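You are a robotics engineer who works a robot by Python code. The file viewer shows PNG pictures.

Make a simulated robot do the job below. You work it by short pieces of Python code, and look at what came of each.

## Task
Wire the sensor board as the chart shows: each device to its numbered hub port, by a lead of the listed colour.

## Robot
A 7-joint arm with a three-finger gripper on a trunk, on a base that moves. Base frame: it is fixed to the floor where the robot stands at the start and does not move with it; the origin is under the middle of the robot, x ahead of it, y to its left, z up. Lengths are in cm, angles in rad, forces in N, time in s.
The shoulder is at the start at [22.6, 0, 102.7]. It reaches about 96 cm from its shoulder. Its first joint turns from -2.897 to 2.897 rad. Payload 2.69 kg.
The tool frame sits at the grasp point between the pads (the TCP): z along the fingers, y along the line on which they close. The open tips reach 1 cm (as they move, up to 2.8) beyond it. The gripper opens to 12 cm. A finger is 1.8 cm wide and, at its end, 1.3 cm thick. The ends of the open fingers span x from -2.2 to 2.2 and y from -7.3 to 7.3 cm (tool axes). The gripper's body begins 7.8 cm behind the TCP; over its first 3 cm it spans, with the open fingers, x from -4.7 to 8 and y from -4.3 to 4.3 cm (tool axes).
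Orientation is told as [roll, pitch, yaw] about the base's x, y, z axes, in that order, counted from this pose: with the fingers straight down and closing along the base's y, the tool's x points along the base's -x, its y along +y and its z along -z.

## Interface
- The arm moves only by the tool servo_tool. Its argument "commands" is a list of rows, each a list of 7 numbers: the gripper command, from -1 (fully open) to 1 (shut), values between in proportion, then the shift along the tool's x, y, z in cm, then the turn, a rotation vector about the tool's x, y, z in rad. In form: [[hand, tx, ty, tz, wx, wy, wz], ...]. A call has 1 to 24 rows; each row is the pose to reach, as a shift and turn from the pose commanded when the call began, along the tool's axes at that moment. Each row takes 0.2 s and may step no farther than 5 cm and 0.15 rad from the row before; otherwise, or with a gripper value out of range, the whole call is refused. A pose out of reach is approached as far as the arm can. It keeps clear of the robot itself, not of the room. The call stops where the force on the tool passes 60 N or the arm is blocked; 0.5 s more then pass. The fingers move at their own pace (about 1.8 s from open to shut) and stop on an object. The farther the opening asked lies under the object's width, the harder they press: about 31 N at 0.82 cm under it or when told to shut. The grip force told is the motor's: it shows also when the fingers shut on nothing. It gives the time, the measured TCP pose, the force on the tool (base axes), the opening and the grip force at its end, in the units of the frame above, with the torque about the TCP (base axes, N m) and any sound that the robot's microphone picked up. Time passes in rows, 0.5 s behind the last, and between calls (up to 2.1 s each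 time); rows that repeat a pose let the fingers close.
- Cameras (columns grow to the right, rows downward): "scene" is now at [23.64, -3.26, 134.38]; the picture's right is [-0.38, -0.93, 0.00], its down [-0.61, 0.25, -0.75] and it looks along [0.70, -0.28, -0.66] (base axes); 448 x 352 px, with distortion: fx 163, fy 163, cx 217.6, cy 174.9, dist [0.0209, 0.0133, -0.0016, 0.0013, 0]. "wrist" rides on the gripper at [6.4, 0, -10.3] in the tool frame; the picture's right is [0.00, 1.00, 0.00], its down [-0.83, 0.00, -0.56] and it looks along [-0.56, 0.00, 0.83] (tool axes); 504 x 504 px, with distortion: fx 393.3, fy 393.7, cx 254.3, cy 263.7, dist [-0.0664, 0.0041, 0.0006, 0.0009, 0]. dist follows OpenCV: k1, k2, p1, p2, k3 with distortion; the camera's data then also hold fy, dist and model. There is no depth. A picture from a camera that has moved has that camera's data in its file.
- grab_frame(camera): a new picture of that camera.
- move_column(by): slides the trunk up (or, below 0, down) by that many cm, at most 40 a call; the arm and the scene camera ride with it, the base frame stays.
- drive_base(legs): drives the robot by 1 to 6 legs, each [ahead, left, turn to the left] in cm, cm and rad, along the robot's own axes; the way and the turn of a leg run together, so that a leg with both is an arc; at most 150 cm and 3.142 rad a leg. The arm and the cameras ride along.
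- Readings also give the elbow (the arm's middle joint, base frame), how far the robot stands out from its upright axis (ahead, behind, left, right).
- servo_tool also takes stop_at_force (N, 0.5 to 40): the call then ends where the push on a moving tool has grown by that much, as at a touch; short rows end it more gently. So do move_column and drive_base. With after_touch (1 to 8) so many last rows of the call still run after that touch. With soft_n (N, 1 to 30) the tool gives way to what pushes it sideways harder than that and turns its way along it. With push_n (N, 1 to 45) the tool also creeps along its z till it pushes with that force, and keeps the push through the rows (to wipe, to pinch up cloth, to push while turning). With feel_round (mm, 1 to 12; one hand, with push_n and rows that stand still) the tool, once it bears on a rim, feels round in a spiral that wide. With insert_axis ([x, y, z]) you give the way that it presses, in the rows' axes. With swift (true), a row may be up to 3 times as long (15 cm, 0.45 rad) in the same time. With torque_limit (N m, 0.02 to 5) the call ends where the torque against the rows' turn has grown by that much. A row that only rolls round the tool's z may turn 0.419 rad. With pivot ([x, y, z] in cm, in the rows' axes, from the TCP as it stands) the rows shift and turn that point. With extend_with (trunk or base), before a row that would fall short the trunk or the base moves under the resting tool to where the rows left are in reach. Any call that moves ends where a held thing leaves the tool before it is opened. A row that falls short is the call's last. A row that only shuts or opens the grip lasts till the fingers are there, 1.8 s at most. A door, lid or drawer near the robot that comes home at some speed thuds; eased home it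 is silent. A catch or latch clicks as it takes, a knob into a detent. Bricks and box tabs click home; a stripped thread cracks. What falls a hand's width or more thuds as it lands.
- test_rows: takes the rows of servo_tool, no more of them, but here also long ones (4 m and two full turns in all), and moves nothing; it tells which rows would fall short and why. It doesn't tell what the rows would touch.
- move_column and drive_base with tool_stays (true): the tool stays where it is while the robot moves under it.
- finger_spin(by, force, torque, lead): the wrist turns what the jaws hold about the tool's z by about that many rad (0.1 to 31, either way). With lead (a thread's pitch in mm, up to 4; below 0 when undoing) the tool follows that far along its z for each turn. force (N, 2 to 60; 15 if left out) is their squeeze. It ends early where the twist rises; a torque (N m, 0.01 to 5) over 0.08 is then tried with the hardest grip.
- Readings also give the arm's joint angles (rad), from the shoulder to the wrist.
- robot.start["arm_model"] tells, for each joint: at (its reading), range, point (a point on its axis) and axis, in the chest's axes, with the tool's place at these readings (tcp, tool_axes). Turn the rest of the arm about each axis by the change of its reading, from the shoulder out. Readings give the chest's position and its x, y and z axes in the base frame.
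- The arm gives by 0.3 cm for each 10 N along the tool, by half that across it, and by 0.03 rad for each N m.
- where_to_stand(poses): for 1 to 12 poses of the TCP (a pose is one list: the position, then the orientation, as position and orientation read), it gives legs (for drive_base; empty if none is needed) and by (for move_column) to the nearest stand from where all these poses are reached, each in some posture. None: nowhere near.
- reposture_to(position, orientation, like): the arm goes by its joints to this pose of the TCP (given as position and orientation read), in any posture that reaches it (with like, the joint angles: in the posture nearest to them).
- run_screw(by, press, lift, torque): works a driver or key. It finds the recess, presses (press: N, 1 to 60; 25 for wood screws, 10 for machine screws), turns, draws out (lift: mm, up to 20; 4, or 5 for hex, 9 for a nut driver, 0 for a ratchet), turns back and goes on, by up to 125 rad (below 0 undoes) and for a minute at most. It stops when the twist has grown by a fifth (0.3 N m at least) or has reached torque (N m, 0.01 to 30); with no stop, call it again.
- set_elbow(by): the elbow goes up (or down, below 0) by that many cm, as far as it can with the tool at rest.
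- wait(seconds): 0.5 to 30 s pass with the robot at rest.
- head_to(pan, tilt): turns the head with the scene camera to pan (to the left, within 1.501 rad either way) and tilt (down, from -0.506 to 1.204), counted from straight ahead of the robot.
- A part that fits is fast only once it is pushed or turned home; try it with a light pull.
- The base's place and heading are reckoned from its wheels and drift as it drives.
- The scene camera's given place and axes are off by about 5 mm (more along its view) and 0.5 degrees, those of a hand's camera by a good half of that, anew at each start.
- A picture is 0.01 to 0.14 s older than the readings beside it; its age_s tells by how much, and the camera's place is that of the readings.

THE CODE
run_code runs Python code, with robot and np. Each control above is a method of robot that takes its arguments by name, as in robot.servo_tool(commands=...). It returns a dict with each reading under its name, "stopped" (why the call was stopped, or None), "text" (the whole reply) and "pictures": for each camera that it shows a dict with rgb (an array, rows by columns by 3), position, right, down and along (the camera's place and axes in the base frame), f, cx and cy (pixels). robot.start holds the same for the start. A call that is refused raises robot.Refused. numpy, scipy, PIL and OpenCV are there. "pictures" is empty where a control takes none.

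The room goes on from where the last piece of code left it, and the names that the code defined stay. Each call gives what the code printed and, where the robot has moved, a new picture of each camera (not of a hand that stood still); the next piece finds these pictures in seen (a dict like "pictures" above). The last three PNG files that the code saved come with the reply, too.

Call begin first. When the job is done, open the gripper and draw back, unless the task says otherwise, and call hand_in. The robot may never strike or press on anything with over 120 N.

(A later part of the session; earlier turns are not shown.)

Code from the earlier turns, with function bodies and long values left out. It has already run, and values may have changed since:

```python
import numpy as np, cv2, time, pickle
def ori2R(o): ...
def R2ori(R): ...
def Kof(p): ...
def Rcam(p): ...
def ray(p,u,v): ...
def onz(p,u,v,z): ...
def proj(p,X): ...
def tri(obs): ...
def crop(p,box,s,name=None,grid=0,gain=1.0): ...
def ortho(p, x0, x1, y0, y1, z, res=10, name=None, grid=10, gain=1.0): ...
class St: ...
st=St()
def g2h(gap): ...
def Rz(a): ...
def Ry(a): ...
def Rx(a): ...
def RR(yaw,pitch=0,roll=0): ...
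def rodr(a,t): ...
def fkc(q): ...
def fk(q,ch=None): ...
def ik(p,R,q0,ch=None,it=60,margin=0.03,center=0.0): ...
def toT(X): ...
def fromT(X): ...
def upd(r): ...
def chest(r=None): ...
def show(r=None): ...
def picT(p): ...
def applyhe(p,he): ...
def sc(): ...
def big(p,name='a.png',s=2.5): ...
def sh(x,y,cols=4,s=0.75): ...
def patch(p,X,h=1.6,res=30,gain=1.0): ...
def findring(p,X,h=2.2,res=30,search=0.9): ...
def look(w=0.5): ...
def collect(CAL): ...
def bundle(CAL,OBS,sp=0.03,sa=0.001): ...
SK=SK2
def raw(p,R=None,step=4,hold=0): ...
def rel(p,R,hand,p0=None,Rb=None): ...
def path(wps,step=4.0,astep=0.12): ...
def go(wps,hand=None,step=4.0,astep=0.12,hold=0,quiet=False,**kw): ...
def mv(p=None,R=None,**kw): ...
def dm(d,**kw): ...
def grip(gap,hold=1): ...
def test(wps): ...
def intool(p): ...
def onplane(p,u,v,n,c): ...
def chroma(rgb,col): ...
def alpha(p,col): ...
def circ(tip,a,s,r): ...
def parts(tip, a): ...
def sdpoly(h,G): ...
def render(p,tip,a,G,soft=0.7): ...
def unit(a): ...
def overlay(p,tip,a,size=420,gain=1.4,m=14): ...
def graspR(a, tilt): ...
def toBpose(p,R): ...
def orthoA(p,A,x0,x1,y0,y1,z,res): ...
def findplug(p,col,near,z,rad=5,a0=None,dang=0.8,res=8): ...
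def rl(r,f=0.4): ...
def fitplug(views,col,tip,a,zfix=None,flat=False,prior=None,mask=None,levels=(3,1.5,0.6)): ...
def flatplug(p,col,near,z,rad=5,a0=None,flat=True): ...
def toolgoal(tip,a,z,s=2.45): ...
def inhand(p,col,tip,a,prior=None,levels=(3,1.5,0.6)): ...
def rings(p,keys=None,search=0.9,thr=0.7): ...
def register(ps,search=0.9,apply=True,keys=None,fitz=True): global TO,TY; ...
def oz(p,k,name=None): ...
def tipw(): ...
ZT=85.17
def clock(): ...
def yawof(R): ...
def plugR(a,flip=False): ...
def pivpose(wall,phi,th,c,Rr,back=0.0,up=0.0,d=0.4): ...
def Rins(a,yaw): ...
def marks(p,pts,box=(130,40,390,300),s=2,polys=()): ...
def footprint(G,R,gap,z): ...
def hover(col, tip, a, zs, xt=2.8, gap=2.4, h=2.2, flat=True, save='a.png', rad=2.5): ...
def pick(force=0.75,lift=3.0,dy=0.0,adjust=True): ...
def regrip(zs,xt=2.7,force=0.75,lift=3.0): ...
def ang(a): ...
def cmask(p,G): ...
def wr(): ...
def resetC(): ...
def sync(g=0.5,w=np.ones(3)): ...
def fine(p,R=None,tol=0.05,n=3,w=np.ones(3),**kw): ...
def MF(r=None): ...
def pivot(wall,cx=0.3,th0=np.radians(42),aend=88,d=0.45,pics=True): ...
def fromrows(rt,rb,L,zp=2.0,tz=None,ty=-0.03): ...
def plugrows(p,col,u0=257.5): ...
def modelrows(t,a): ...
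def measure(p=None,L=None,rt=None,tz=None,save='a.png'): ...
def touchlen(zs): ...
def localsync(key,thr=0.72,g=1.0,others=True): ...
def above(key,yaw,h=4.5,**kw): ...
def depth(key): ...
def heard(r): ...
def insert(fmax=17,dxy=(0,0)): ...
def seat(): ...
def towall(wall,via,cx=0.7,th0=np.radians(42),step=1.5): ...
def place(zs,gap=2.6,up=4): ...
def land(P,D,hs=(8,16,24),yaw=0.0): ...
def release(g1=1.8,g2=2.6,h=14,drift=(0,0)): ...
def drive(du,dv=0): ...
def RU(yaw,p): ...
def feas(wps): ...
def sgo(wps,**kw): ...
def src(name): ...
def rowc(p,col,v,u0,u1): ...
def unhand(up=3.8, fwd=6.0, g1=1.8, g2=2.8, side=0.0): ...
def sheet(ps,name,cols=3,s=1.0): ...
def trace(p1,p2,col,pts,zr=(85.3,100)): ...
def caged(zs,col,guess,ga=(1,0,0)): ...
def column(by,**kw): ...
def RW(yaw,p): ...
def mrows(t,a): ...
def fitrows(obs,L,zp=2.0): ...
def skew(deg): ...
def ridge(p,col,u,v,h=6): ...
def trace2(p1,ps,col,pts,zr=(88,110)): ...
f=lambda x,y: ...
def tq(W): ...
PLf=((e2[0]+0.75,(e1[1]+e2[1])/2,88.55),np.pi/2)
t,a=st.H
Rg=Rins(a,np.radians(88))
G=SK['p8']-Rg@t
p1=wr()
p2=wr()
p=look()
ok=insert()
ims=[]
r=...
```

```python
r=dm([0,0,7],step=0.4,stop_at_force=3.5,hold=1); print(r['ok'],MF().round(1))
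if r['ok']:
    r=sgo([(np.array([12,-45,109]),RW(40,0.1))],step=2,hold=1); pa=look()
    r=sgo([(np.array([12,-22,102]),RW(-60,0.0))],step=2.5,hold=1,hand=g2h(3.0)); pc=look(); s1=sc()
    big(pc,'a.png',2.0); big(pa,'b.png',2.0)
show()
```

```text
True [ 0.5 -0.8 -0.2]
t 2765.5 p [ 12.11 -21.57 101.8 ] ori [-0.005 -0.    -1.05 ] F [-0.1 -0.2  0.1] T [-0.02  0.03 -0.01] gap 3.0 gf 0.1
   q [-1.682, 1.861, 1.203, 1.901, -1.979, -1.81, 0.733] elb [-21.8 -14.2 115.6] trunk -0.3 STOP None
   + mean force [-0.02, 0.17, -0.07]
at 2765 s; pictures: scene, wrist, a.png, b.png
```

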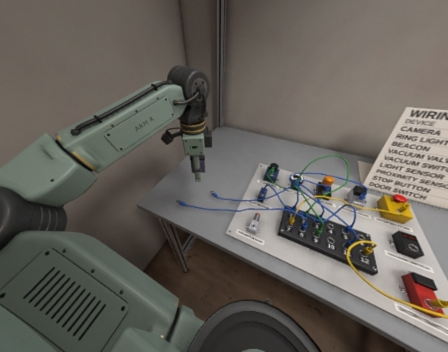

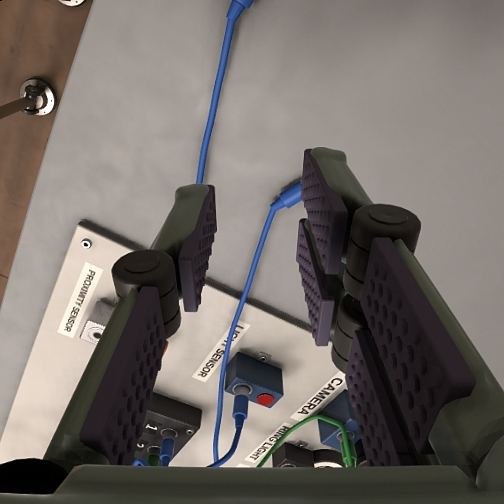

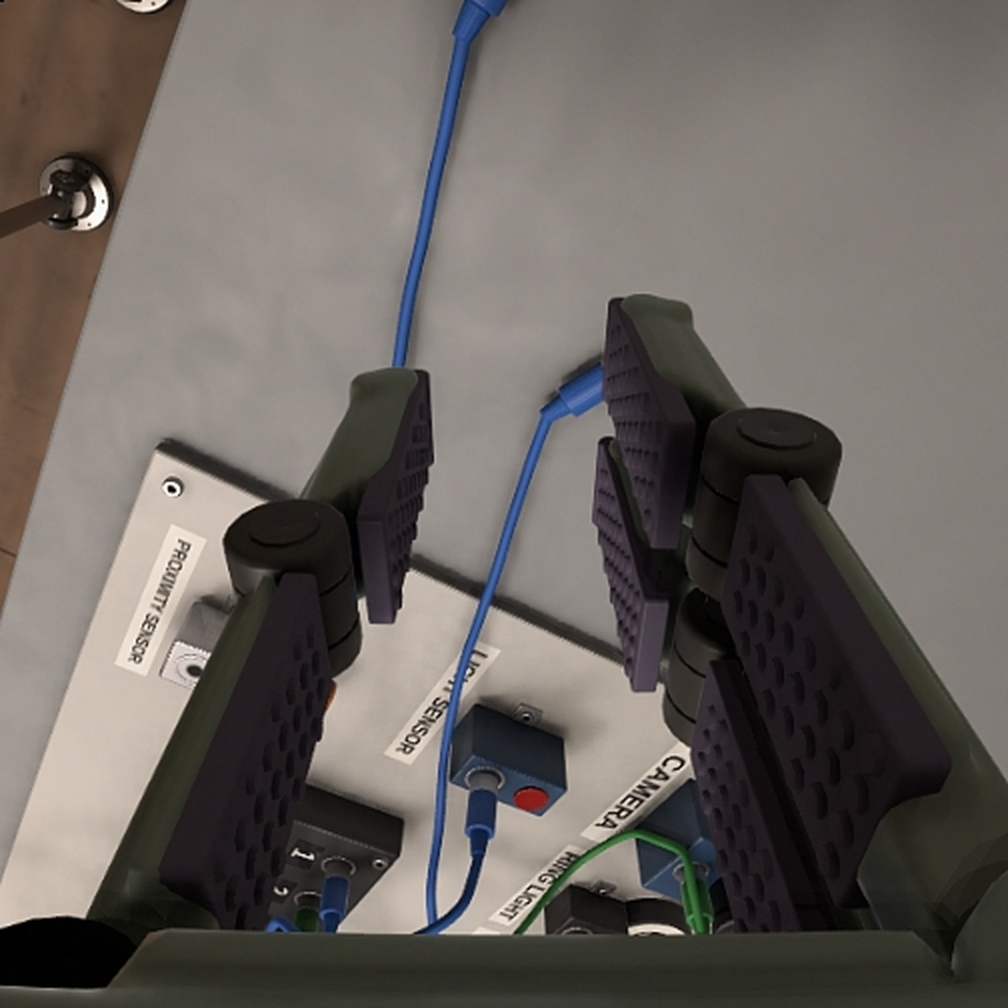

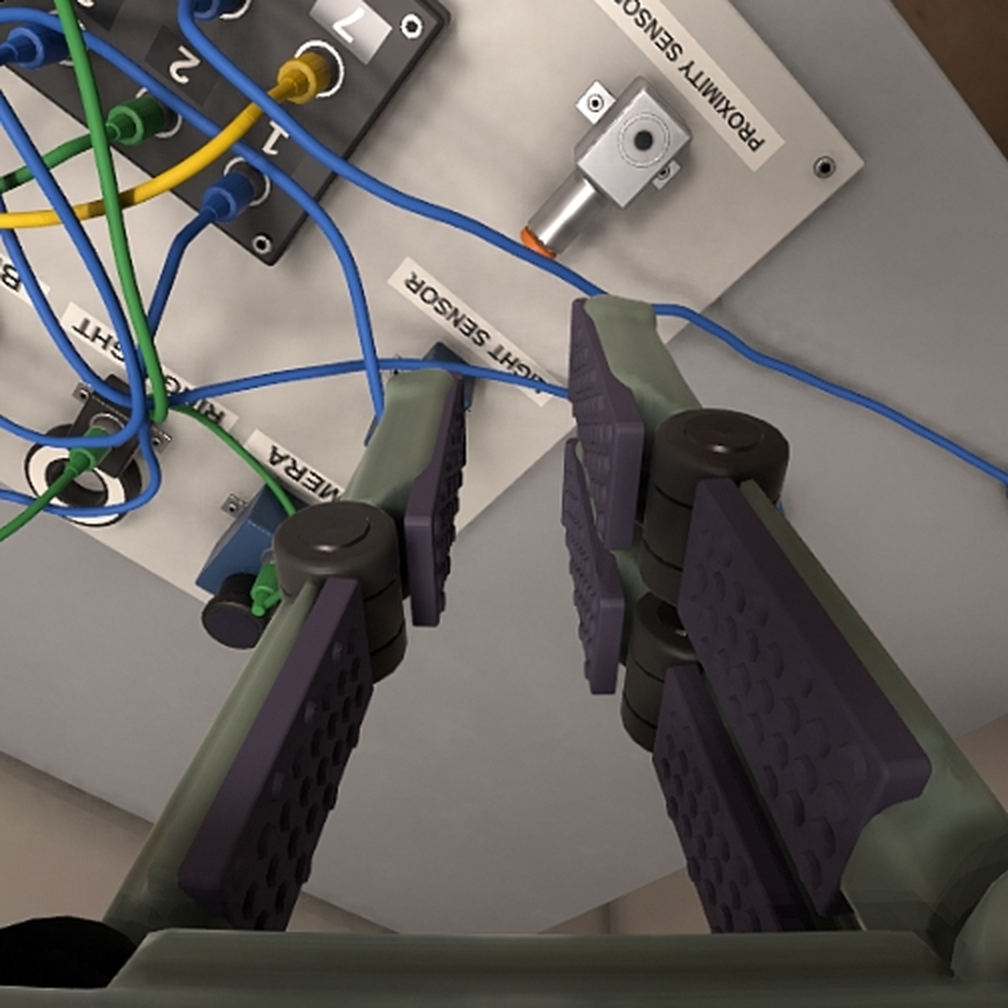

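```python
b=onz(pc,236,8,85.8); print(b)
r=sgo([(np.array([b[0],b[1]-1,96]),RW(-90,0.0))],step=2.5,hold=1); pc=look()
t,a,e,s=flatplug(pc,'b',(b[0],b[1]+1.2),85.8,rad=3,a0=unit([0.0,1.,0])); print(t,a,e,s)
print(hover('b',t,a,ZT,xt=3.1,gap=2.2))
show()
```

```text
[  7.95  -16.852  85.8  ]
[  8.074 -12.974  85.804] [-0.002  1.     0.003] 0.038680148699228235 0.8121355923739346
   plug [  8.08 -13.    85.81] [-0.005  1.     0.006] e 0.054 s 0.81
(array([  8.081, -12.997,  85.806]), array([-0.005,  1.   ,  0.006]))
t 2769.0 p [  8.4  -15.87  89.8 ] ori [-0.002 -0.002 -1.57 ] F [ 0.4  0.2 -0.7] T [ 0.06 -0.02  0.01] gap 3.0 gf 0.0
   q [-1.85, 1.737, 1.424, 2.007, -1.785, -1.634, 1.401] elb [-28.1 -13.  110.2] trunk -0.3 STOP None
   + mean force [0.05, -0.14, 0.24]
at 2769 s; pictures: scene, wrist, a.png
```

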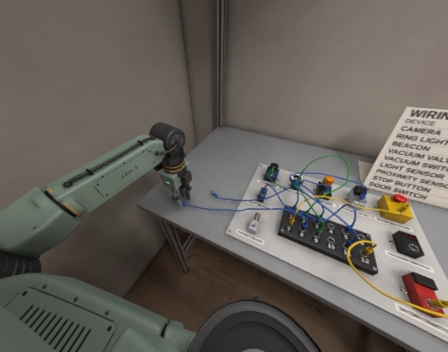

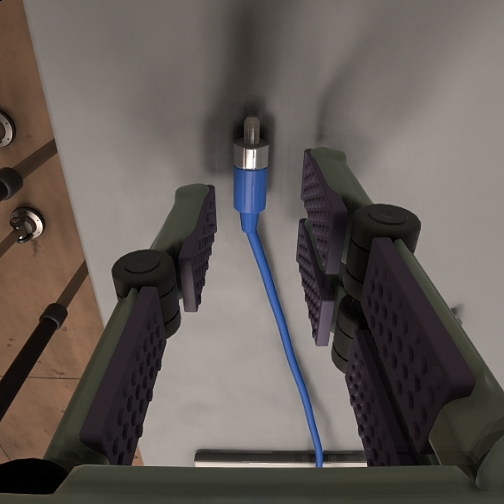

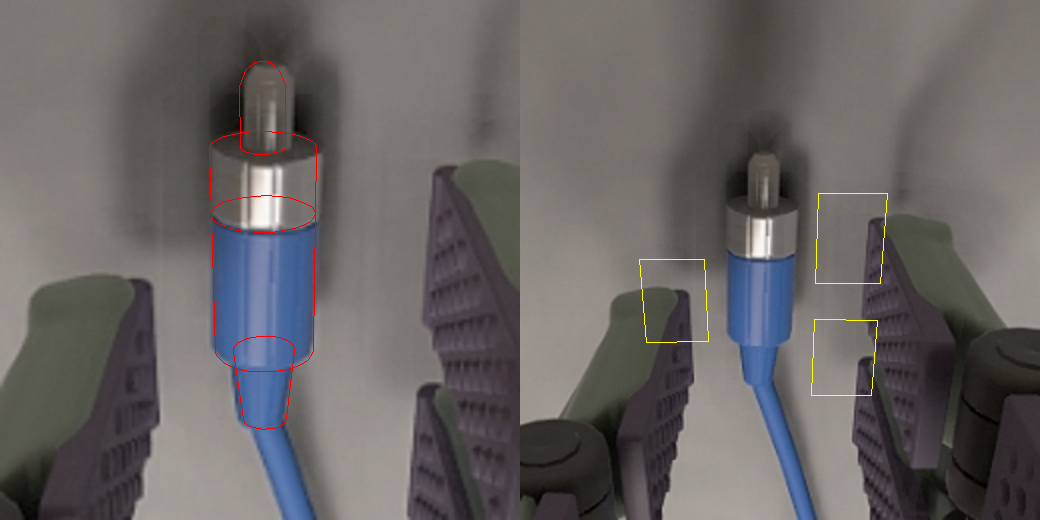

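```python
t,aa=pick(lift=2.5)
overlay(intool(st.pic),t,aa,450,1.5).save('b.png'); print(t,aa)
W=[(np.array([5,-19,93]),RW(-35,0)),(np.array([1.5,-25,95]),RW(30,-0.1)),(np.array([2,-33,98]),RW(65,-0.15)),(np.array([5,-39,102]),RW(72,-0.1))]
V=[(np.array([8.7,-40,99]),RR(np.pi/2,-0.5))]
ims=[]
for w in W:
    r=sgo([w],step=0.5,stop_at_force=3.5,hold=1); print(r['ok'],MF().round(1)); s1=sc(); ims.append(crop(s1,(150,150,330,270),3))
    if not r['ok']: break
sheet(ims,'a.png',2); print(tq(V)); show()
```

```text
touch: tips over surface 0.44 stopped True
   caged [ 2.79 -0.12  2.47] [ 1. -0. -0.] 0.053
   gap 1.29 gf 17.2
   in hand [ 3.18 -0.18  2.07] [ 1.   -0.06 -0.03] 0.056 gap 1.29
[ 3.182 -0.183  2.068] [ 0.998 -0.061 -0.026]
True [ 0.5  0.2 -0.5]
True [ 0.4  0.8 -0.4]
True [-0.2 -0.2 -0.8]
True [ 0.3 -0.4 -1.2]
every row is in reach
t 2795.9 p [  4.96 -39.09 102.19] ori [0.091 0.033 1.259] F [ 0.3 -0.4 -1.2] T [-0.03 -0.03  0.  ] gap 1.29 gf 16.9
   q [-1.611, 1.965, 1.035, 2.269, -2.29, -1.751, -2.066] elb [-19.3 -15.6 119.1] trunk -0.2 STOP None
   + ok True
at 2796 s; pictures: scene, wrist, b.png, a.png
```

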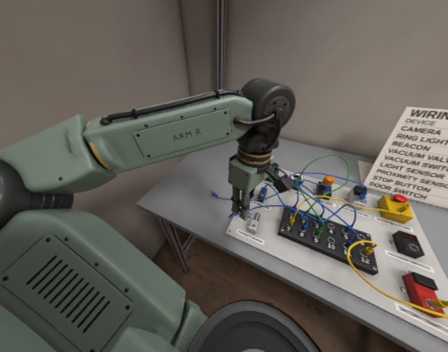

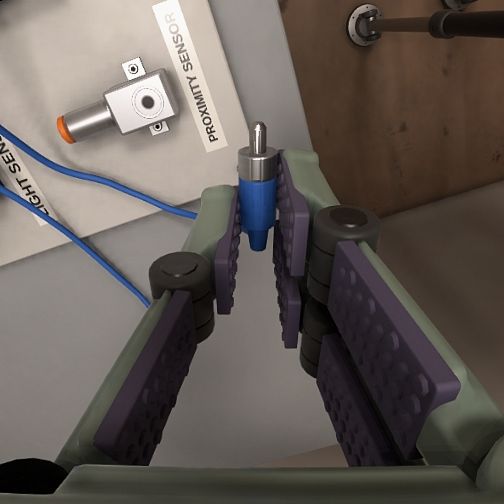

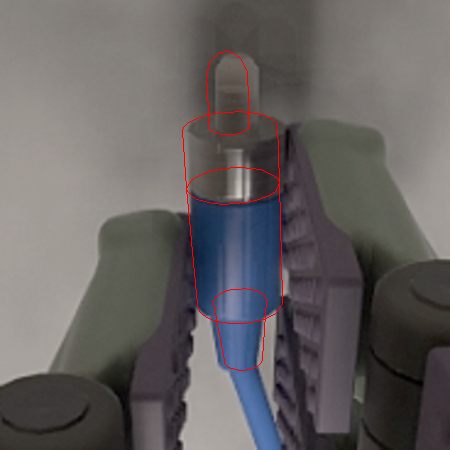

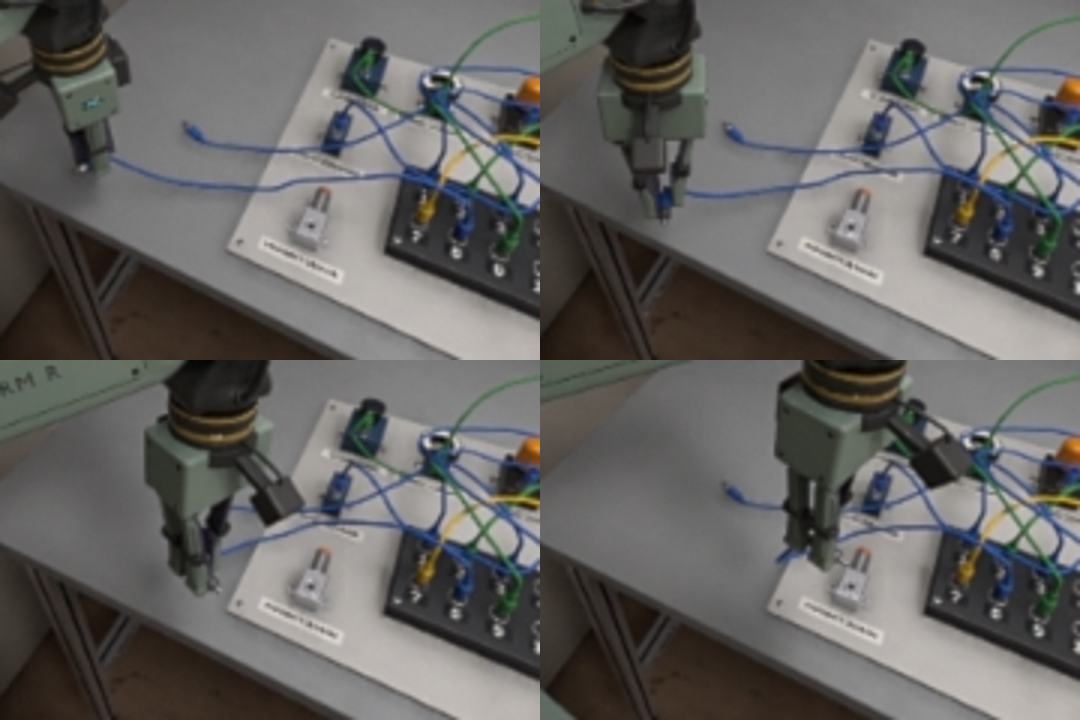

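```python
st.H=(np.array([3.2,0,2.08]),unit([1,0,-0.02]))
r=towall(PLf,V)
p=look(); show()
crop(p,(150,0,400,260),3.5,'a.png',grid=10)
```

```text
t 2800.5 p [  8.86 -40.38  94.18] ori [-0.004 -0.728  1.579] F [0.4 0.1 0. ] T [-0.03  0.03  0.01] gap 1.29 gf 17.2
   q [-1.051, 2.135, 1.484, 2.428, -1.838, -1.915, -2.889] elb [ -3.1 -23.6 123.3] trunk -0.2 STOP None
   + mean force [-0.26, 0.08, 0.04]
at 2801 s; pictures: scene, wrist, a.png
```

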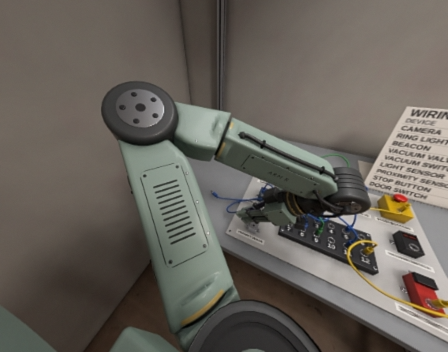

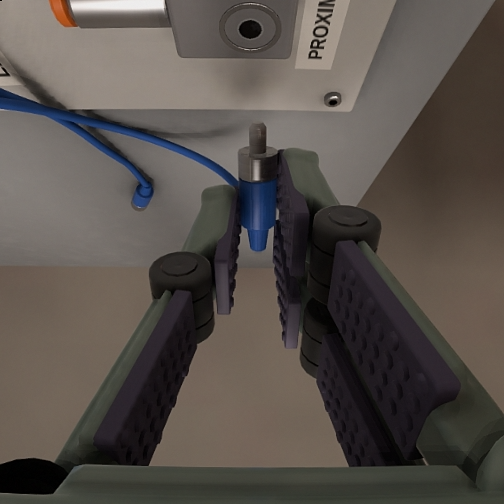

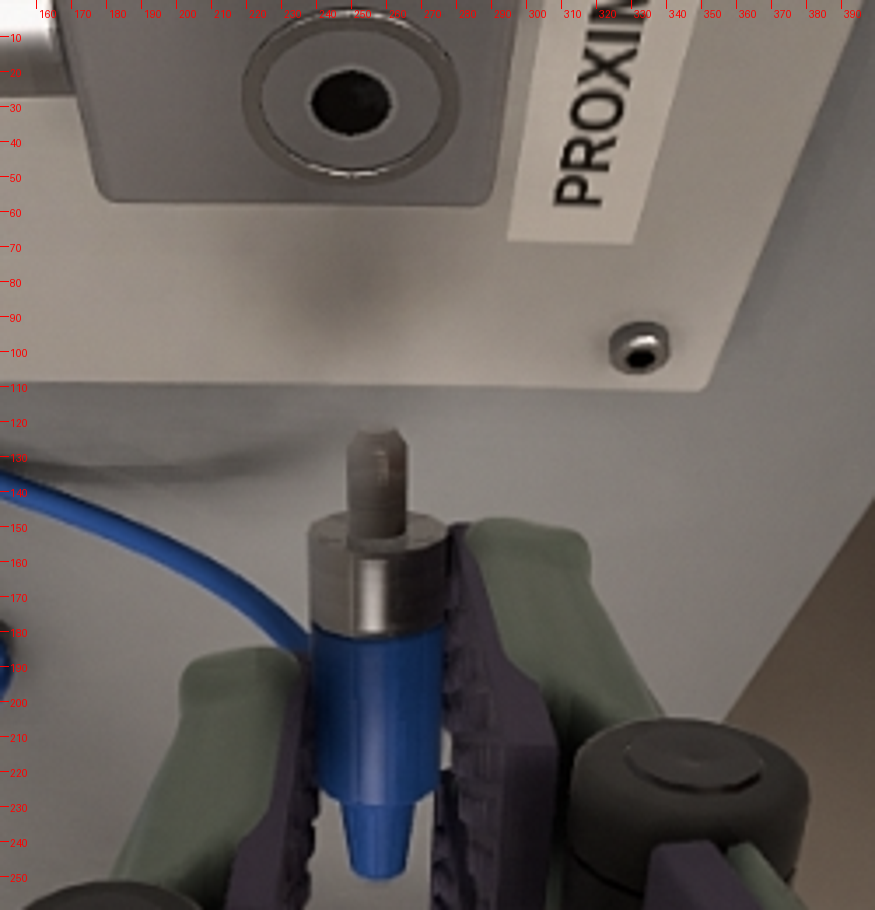

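```python
e1,e2=onz(p,178,57.5,88.55),onz(p,290,58.6,88.55); print(e1,e2)
PLf=((e2[0]+0.75,(e1[1]+e2[1])/2,88.55),np.pi/2); print(PLf)
st.H=(np.array([3.13,0,2.08]),unit([1,0,-0.02]))
seq=pivot(PLf,aend=82)
if seq is not None:
    st.L-=0.12
    p=look()
    t,a=measure(p,save='b.png')
    crop(p,(232,150,286,240),9,'a.png',grid=5)
show()
```

```text
[ 11.397 -41.826  88.55 ] [  7.91  -41.809  88.55 ]
((np.float64(8.660362971378554), np.float64(-41.81736705790874), 88.55), 1.5707963267948966)
   piv 0.2 F [0.  5.2 1. ] gap 1.29
   piv 0.45 F [-0.9  5.3 -0.2] gap 1.29
   piv 0.72 F [0.  4.6 0.6] gap 1.29
   piv 1.0 F [0.5 2.8 0.7] gap 1.29
   measure rows 186.7 167.4 uc 257.1 tip [ 0.56 -0.02  4.33] ang 99.1 pivot x 0.94 gap 1.29
t 2812.6 p [  8.62 -40.42  94.58] ori [ 0.005 -0.141  1.571] F [-0.  -0.3 -0.4] T [0.04 0.02 0.01] gap 1.29 gf 17.6
   q [-1.419, 1.836, 1.201, 2.384, -1.95, -1.742, -2.583] elb [-12.7 -14.7 114.5] trunk -0.2 STOP None
   + mean force [0.04, 0.28, -0.24]
at 2813 s; pictures: scene, wrist, b.png, a.png
```

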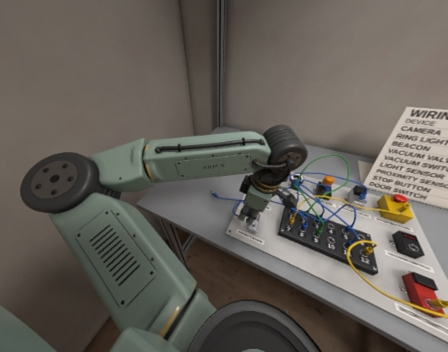

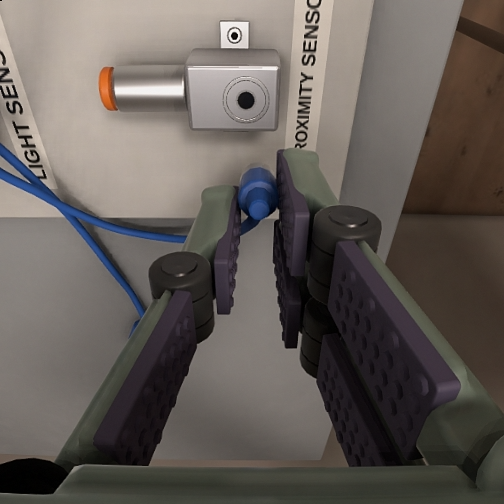

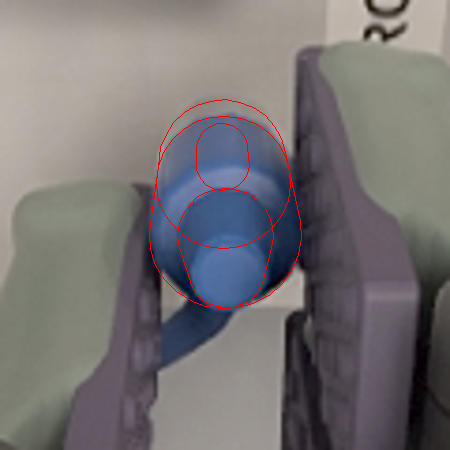

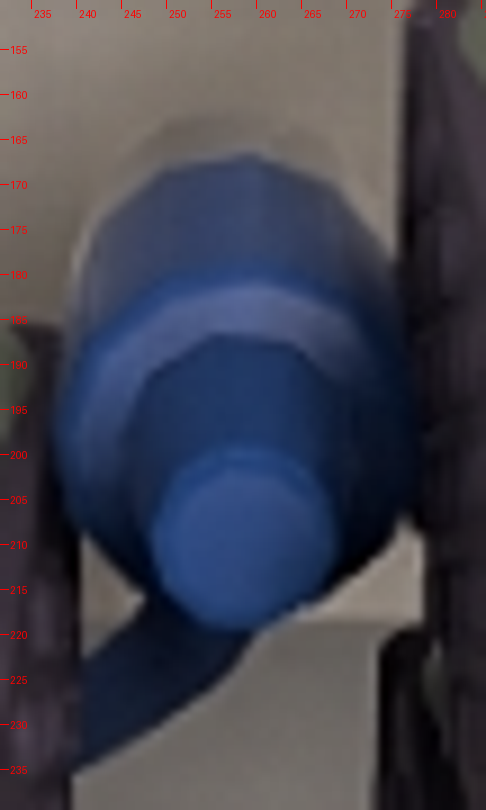

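```python
st.H=fitrows([162,166.7,np.nan,186.5,199,219.5],st.L)
overlay(intool(p),st.H[0],st.H[1],450,1.5).save('b.png')
t,a=st.H
W=[(np.array([8.5,-41,104]),RW(85,0.0)),(np.array([10,-47,117]),RW(78,0.35)),(np.array([14,-62,124]),RW(72,0.55)),(np.array([19,-78,120]),RW(70,0.45)),(np.array([22,-89,110]),RW(70,0.15))]
print(tq(W))
for y in (80,75,70,65):
    Rg=Rins(a,np.radians(y)); G=SK['vsw']-Rg@t
    print(y,tq(W+[(G+[0,-3,6],Rg),(G+[0,0,3],Rg),(G+[0,0,-1],Rg),(G+[-1,-6,3],Rg)]))
```

```text
fitrows tip [ 0.58 -0.01  4.33] ang 98.7 pivot 0.94 res [ 0.1 -0.2  0.4  0.3 -0.6]
every row is in reach
80 every row is in reach
75 every row is in reach
70 every row is in reach
65 every row is in reach
at 2813 s; pictures: scene, wrist, b.png
```

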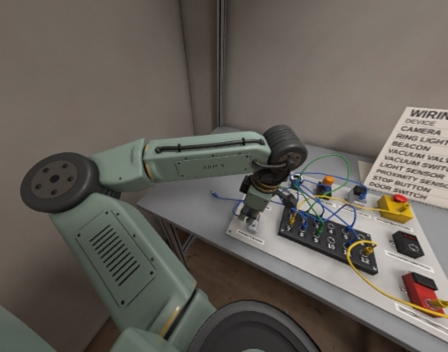

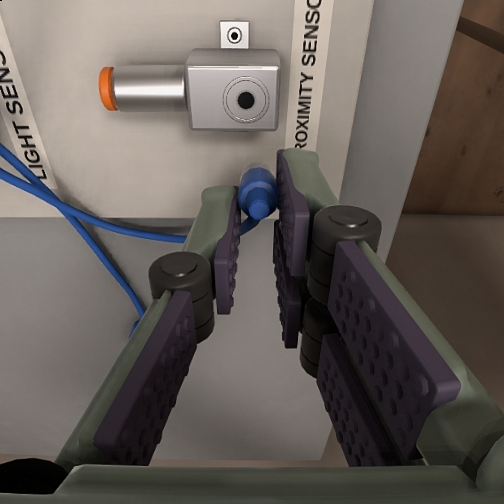

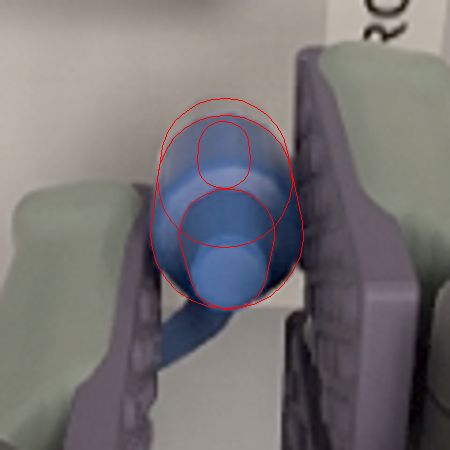

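```python
ims=[]
for w in W[:4]:
    r=sgo([w],step=0.5,stop_at_force=3.5,hold=1); print(r['ok'],MF().round(1)); s1=sc(); ims.append(crop(s1,(220,110,448,290),2.6))
    if not r['ok']: break
sheet(ims,'a.png',2); show()
```

```text
True [ 0.1 -0.6  0.5]
True [ 0.3  0.8 -0.9]
True [-0.8  0.2  0.1]
True [-0.3 -0.2 -0.4]
t 2840.0 p [ 19.17 -77.9  119.97] ori [-0.421 -0.148  1.253] F [-0.3 -0.2 -0.4] T [-0.01 -0.01  0.  ] gap 1.29 gf 17.2
   q [-0.195, 2.166, 1.103, 1.545, -1.731, -1.951, -2.658] elb [  7.9 -45.1 125.4] trunk -0.2 STOP None
   + ok True
at 2840 s; pictures: scene, wrist, a.png
```

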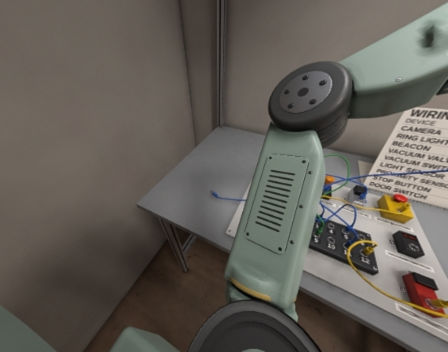

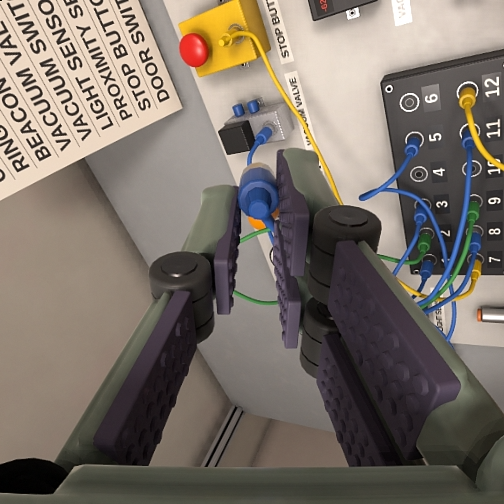

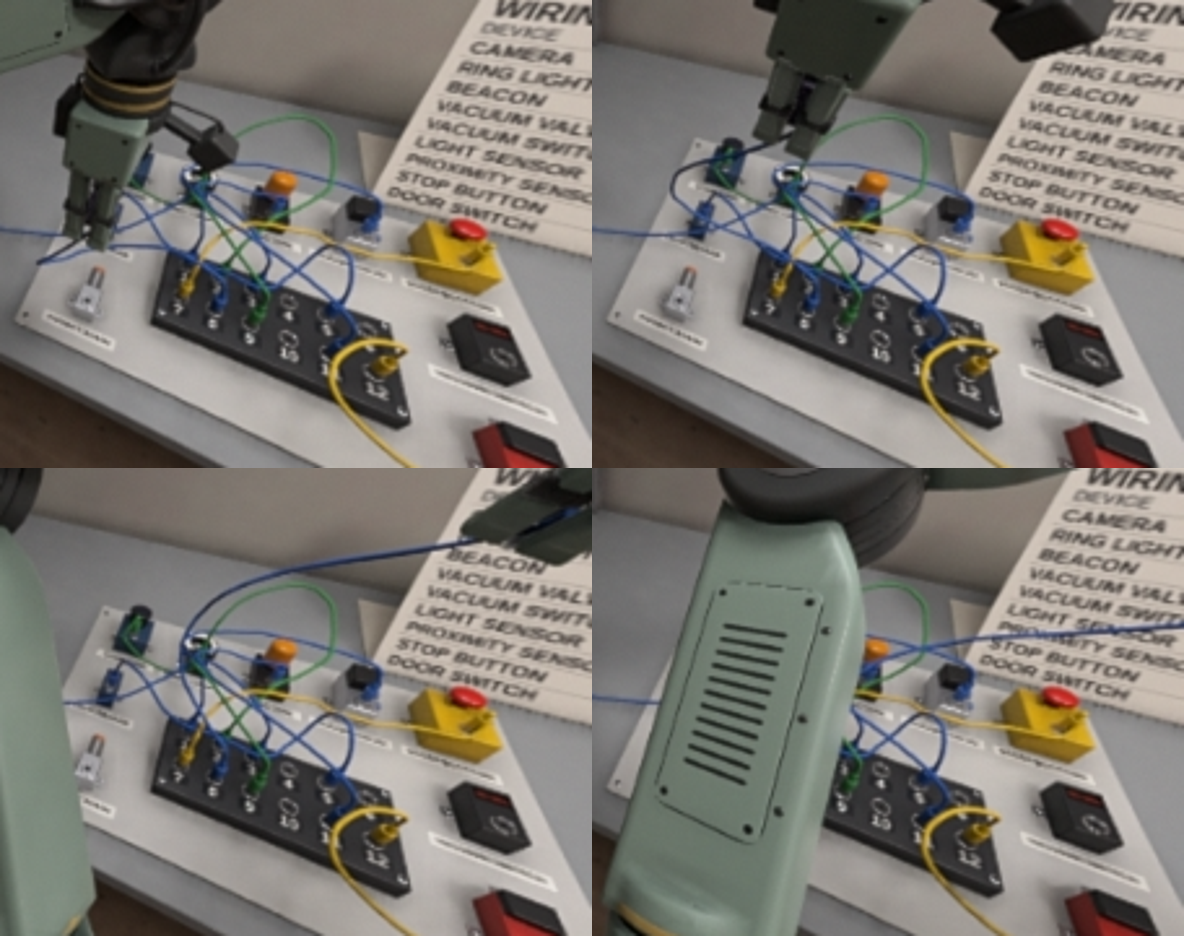

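```python
ims=[]
t,a=st.H; Rg=Rins(a,np.radians(80)); G=SK['vsw']-Rg@t; print(G)
for w in [(np.array([21.5,-86,109]),RW(75,0.15)),(G+[0,-4,7],Rg)]:
    r=sgo([w],step=0.5,stop_at_force=3.5,hold=2); print(r['ok'],MF().round(1)); ims.append(wr())
    if not r['ok']: break
s1=sc(); crop(s1,(300,140,448,290),5,'b.png')
p=look(); big(p,'a.png',2.0); show()
```

```text
[ 22.395 -81.602  93.127]
True [ 0.4  0.2 -0.2]
True [ 0.5 -0.4 -0.1]
t 2851.4 p [ 22.43 -85.66 100.15] ori [0.004 0.149 1.397] F [ 0.5 -0.5 -0.6] T [-0.01 -0.01 -0.03] gap 1.29 gf 17.9
   q [-0.07, 1.763, 1.276, 1.436, -1.784, -1.744, -2.822] elb [ 14.2 -48.9 111.9] trunk -0.2 STOP None
   + mean force [0.16, -0.32, -0.24]
at 2851 s; pictures: scene, wrist, b.png, a.png
```

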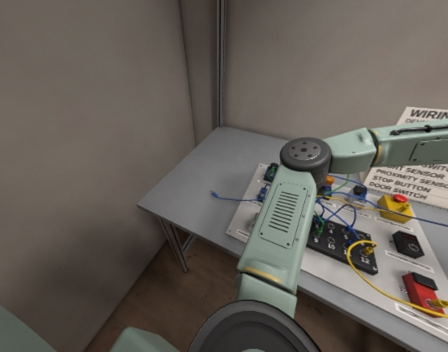

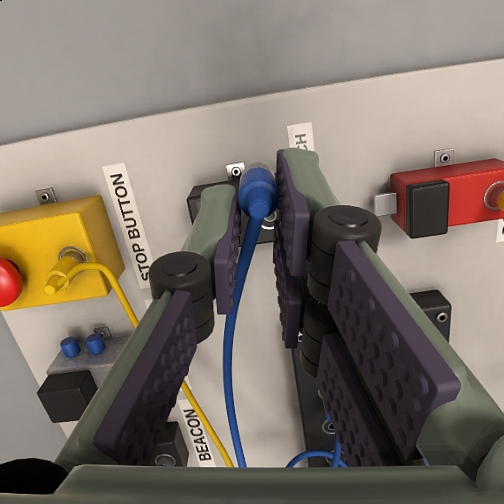

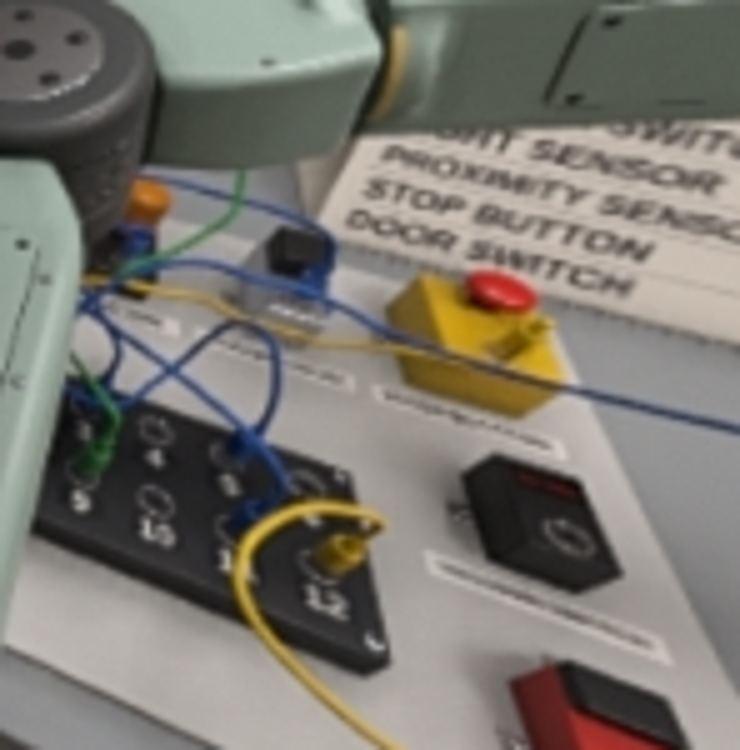

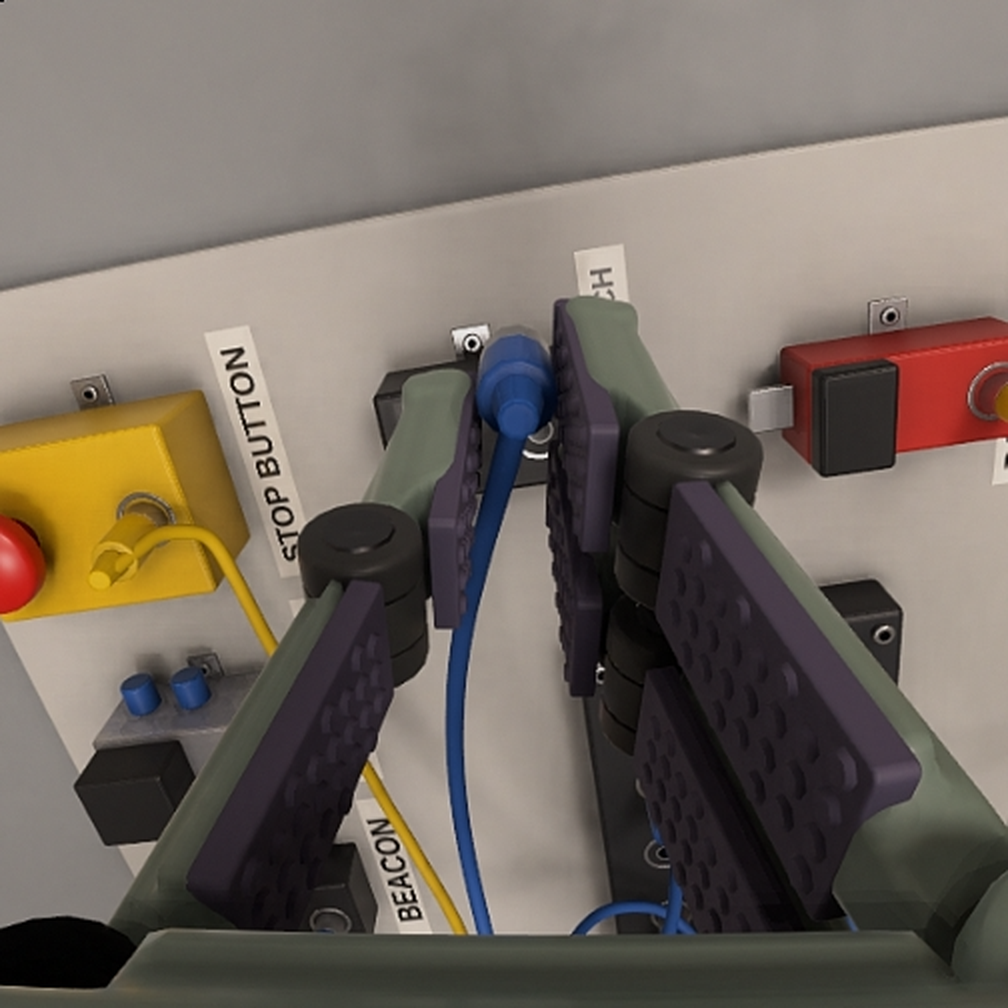

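```python
r=above('vsw',np.radians(80),h=3.6,step=0.5,stop_at_force=5); print(r['ok'],MF())
p=look()
sheet([crop(p,(232,150,286,240),7,grid=5,gain=1.3),overlay(intool(p),st.H[0],st.H[1],450,1.5)],'a.png',2)
show()
```

```text
rings {'vsw': np.float64(0.75)} off [-0.15 -0.13  0.  ] corr [ 0.31  0.16 -0.01]
   no ring seen
True [-0.231 -0.356 -0.5  ]
t 2855.2 p [ 22.27 -81.78  96.58] ori [0.006 0.151 1.397] F [-0.8 -0.1 -0.3] T [-0.01 -0.   -0.01] gap 1.29 gf 17.1
   q [-0.195, 1.712, 1.293, 1.587, -1.773, -1.702, -2.829] elb [ 14.5 -44.3 109.6] trunk -0.2 STOP None
   + mean force [0.04, 0.16, -0.07]
at 2855 s; pictures: scene, wrist, a.png
```

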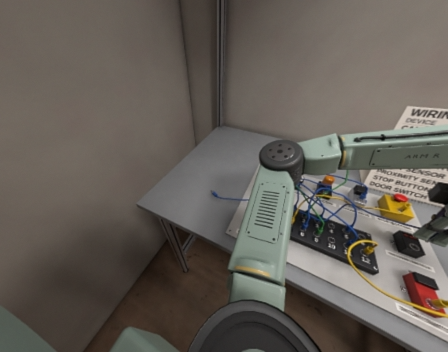

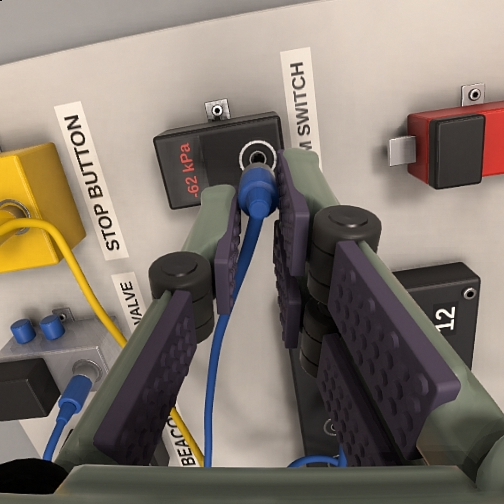

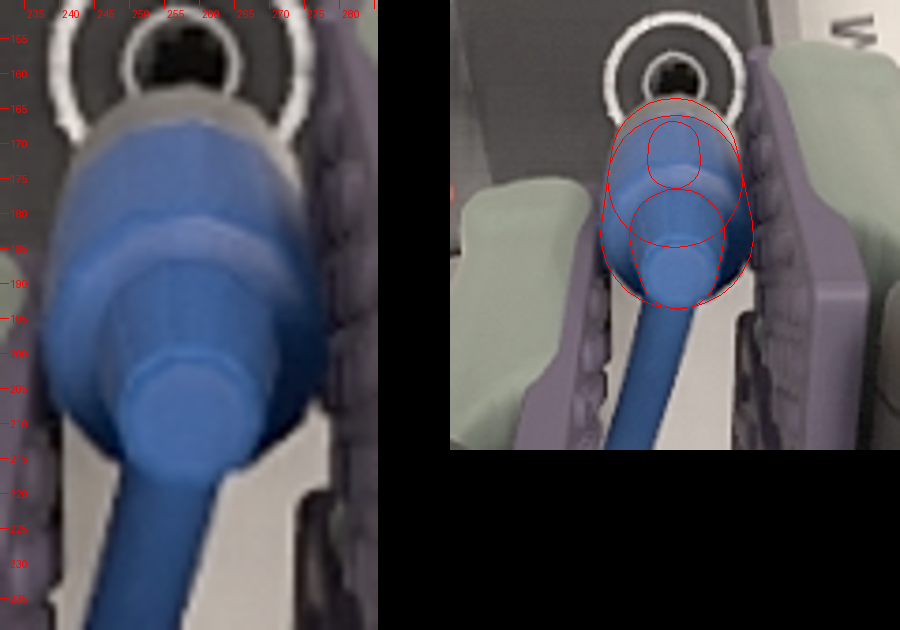

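```python
X=onz(p,257.7,159.6,SK['vsw'][2]); tip=st.p+st.R@st.H[0]
print('socket',X,'map',SK['vsw'],'tip',tip,'Cp',st.Cp,'G',st.ins[1],'off',st.off)
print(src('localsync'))
```

```text
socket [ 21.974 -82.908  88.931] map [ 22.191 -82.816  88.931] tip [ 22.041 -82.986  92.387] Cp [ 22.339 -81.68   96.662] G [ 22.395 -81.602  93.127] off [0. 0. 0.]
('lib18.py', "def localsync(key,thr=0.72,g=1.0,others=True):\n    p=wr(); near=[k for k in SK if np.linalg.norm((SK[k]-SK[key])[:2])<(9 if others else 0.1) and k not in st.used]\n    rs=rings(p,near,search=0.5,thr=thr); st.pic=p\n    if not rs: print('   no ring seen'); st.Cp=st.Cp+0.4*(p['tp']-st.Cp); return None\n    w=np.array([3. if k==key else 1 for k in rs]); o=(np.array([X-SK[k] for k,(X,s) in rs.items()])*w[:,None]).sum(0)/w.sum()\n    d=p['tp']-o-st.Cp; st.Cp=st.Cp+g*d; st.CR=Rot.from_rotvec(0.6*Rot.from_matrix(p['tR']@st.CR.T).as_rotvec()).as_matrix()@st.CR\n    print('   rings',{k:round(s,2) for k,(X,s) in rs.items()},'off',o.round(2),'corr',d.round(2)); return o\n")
at 2855 s; pictures: none, as the robot has not moved
```

```python
ok=insert(dxy=(-0.15,-0.04)); print(ok)
if ok: print('seat',seat())
show()
```

```text
no ring seen
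   SOUND heard snap
   depth,Fz,Fxy [(-0.3, 0.2, 0.5), (-0.14, 1.9, 0.6), (-0.13, 4.0, 1.0), (0.08, 5.0, 2.5), (0.13, 5.9, 1.9), (0.29, 7.7, 1.7), (0.45, 10.7, 2.6), (0.66, 8.1, 3.4)] snap True
True
   pressed [-0.1  1.3 14.2] depth 0.82
   pulled [ 2.2  0.7 -3.4] depth 0.69
seat True
t 2872.9 p [ 22.05 -81.52  92.33] ori [0.002 0.149 1.397] F [ 1.7  0.8 -1.2] T [-0.01 -0.07  0.02] gap 1.29 gf 16.9
   q [-0.213, 1.648, 1.346, 1.641, -1.71, -1.646, -2.843] elb [ 14.6 -43.8 107.4] trunk -0.2 STOP None
   + ok True
at 2873 s; pictures: scene, wrist
```

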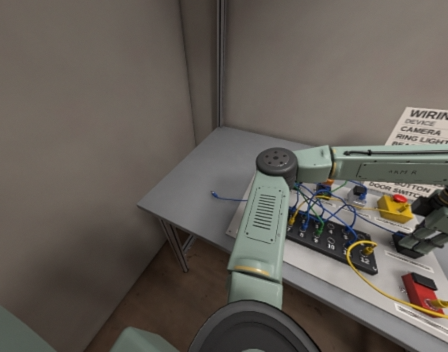

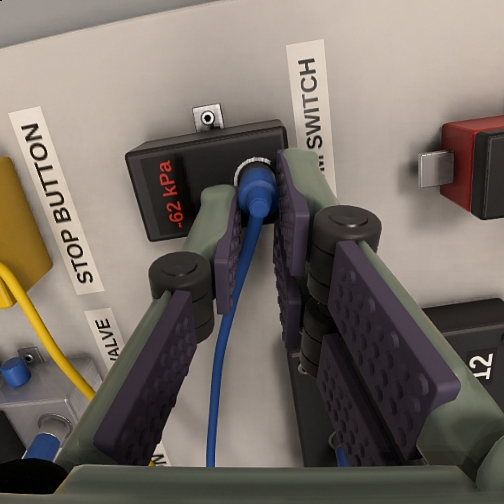

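```python
for i in range(4):
    r=dm([0,0,-0.12],step=0.08,hold=3); F=MF(); print(F.round(1))
    if F[2]>2: break
grip(1.8,hold=1); ims=[]
for i in range(2):
    r=dm([0,0,3],step=0.25,stop_at_force=3.5,hold=2); print(r['ok'],MF().round(1)); ims.append(wr())
    if not r['ok']: break
sheet(ims,'a.png',2); show()
```

```text
[2.4 1.3 2.8]
True [ 0.2 -0.   0.2]
True [ 0.2 -0.3  0.2]
t 2880.8 p [ 22.13 -81.6   98.39] ori [-0.001  0.152  1.397] F [ 0.   0.  -0.4] T [0.02 0.02 0.  ] gap 1.76 gf 0.1
   q [-0.19, 1.733, 1.272, 1.574, -1.787, -1.721, -2.834] elb [ 14.2 -44.7 110.3] trunk -0.2 STOP None
   + mean force [0.17, -0.38, 0.25]
   + ok True
at 2881 s; pictures: scene, wrist, a.png
```

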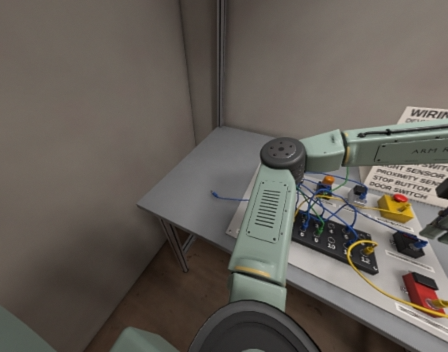

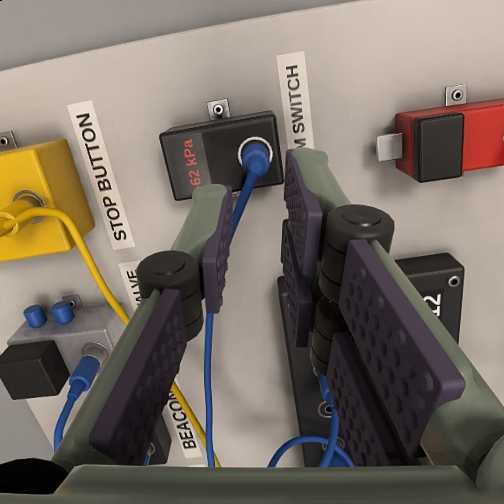

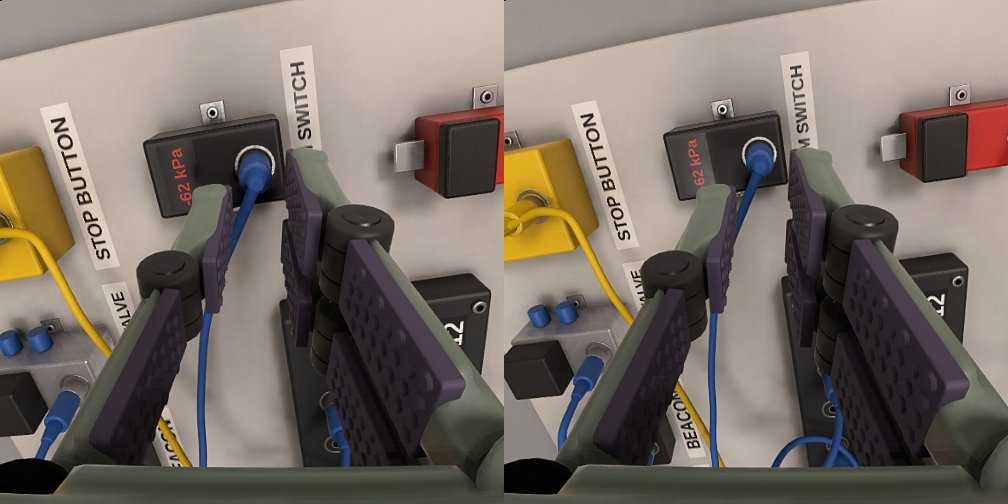

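```python
r=dm([0,-1,14],step=1.0,hold=1)
r=sgo([(np.array([16,-68,120]),RW(20,0.45))],step=2.5,hold=1); pa=look()
r=sgo([(np.array([14,-48,120]),RW(-10,0.45))],step=2.5,hold=1); pb=look()
r=sgo([(np.array([14,-28,110]),RW(-90,0.15))],step=2.5,hold=1,hand=g2h(3.0)); pc=look()
r=sgo([(np.array([15,-25,99]),RW(-120,0.0))],step=2.5,hold=1); pd=look(); s1=sc()
sheet([pa,pb,pc],'a.png',3); crop(s1,(200,130,400,280),5,'b.png',grid=10); show()
```

```text
t 2895.9 p [ 15.22 -24.87  99.13] ori [-0.005 -0.    -2.092] F [-0.8  1.  -0.5] T [0. 0. 0.] gap 2.99 gf 0.0
   q [-1.581, 1.833, 1.248, 1.929, -1.936, -1.775, 1.674] elb [-18.4 -13.7 114.1] trunk -0.2 STOP None
   + mean force [0.24, 0.02, 0.15]
at 2896 s; pictures: scene, wrist, a.png, b.png
```

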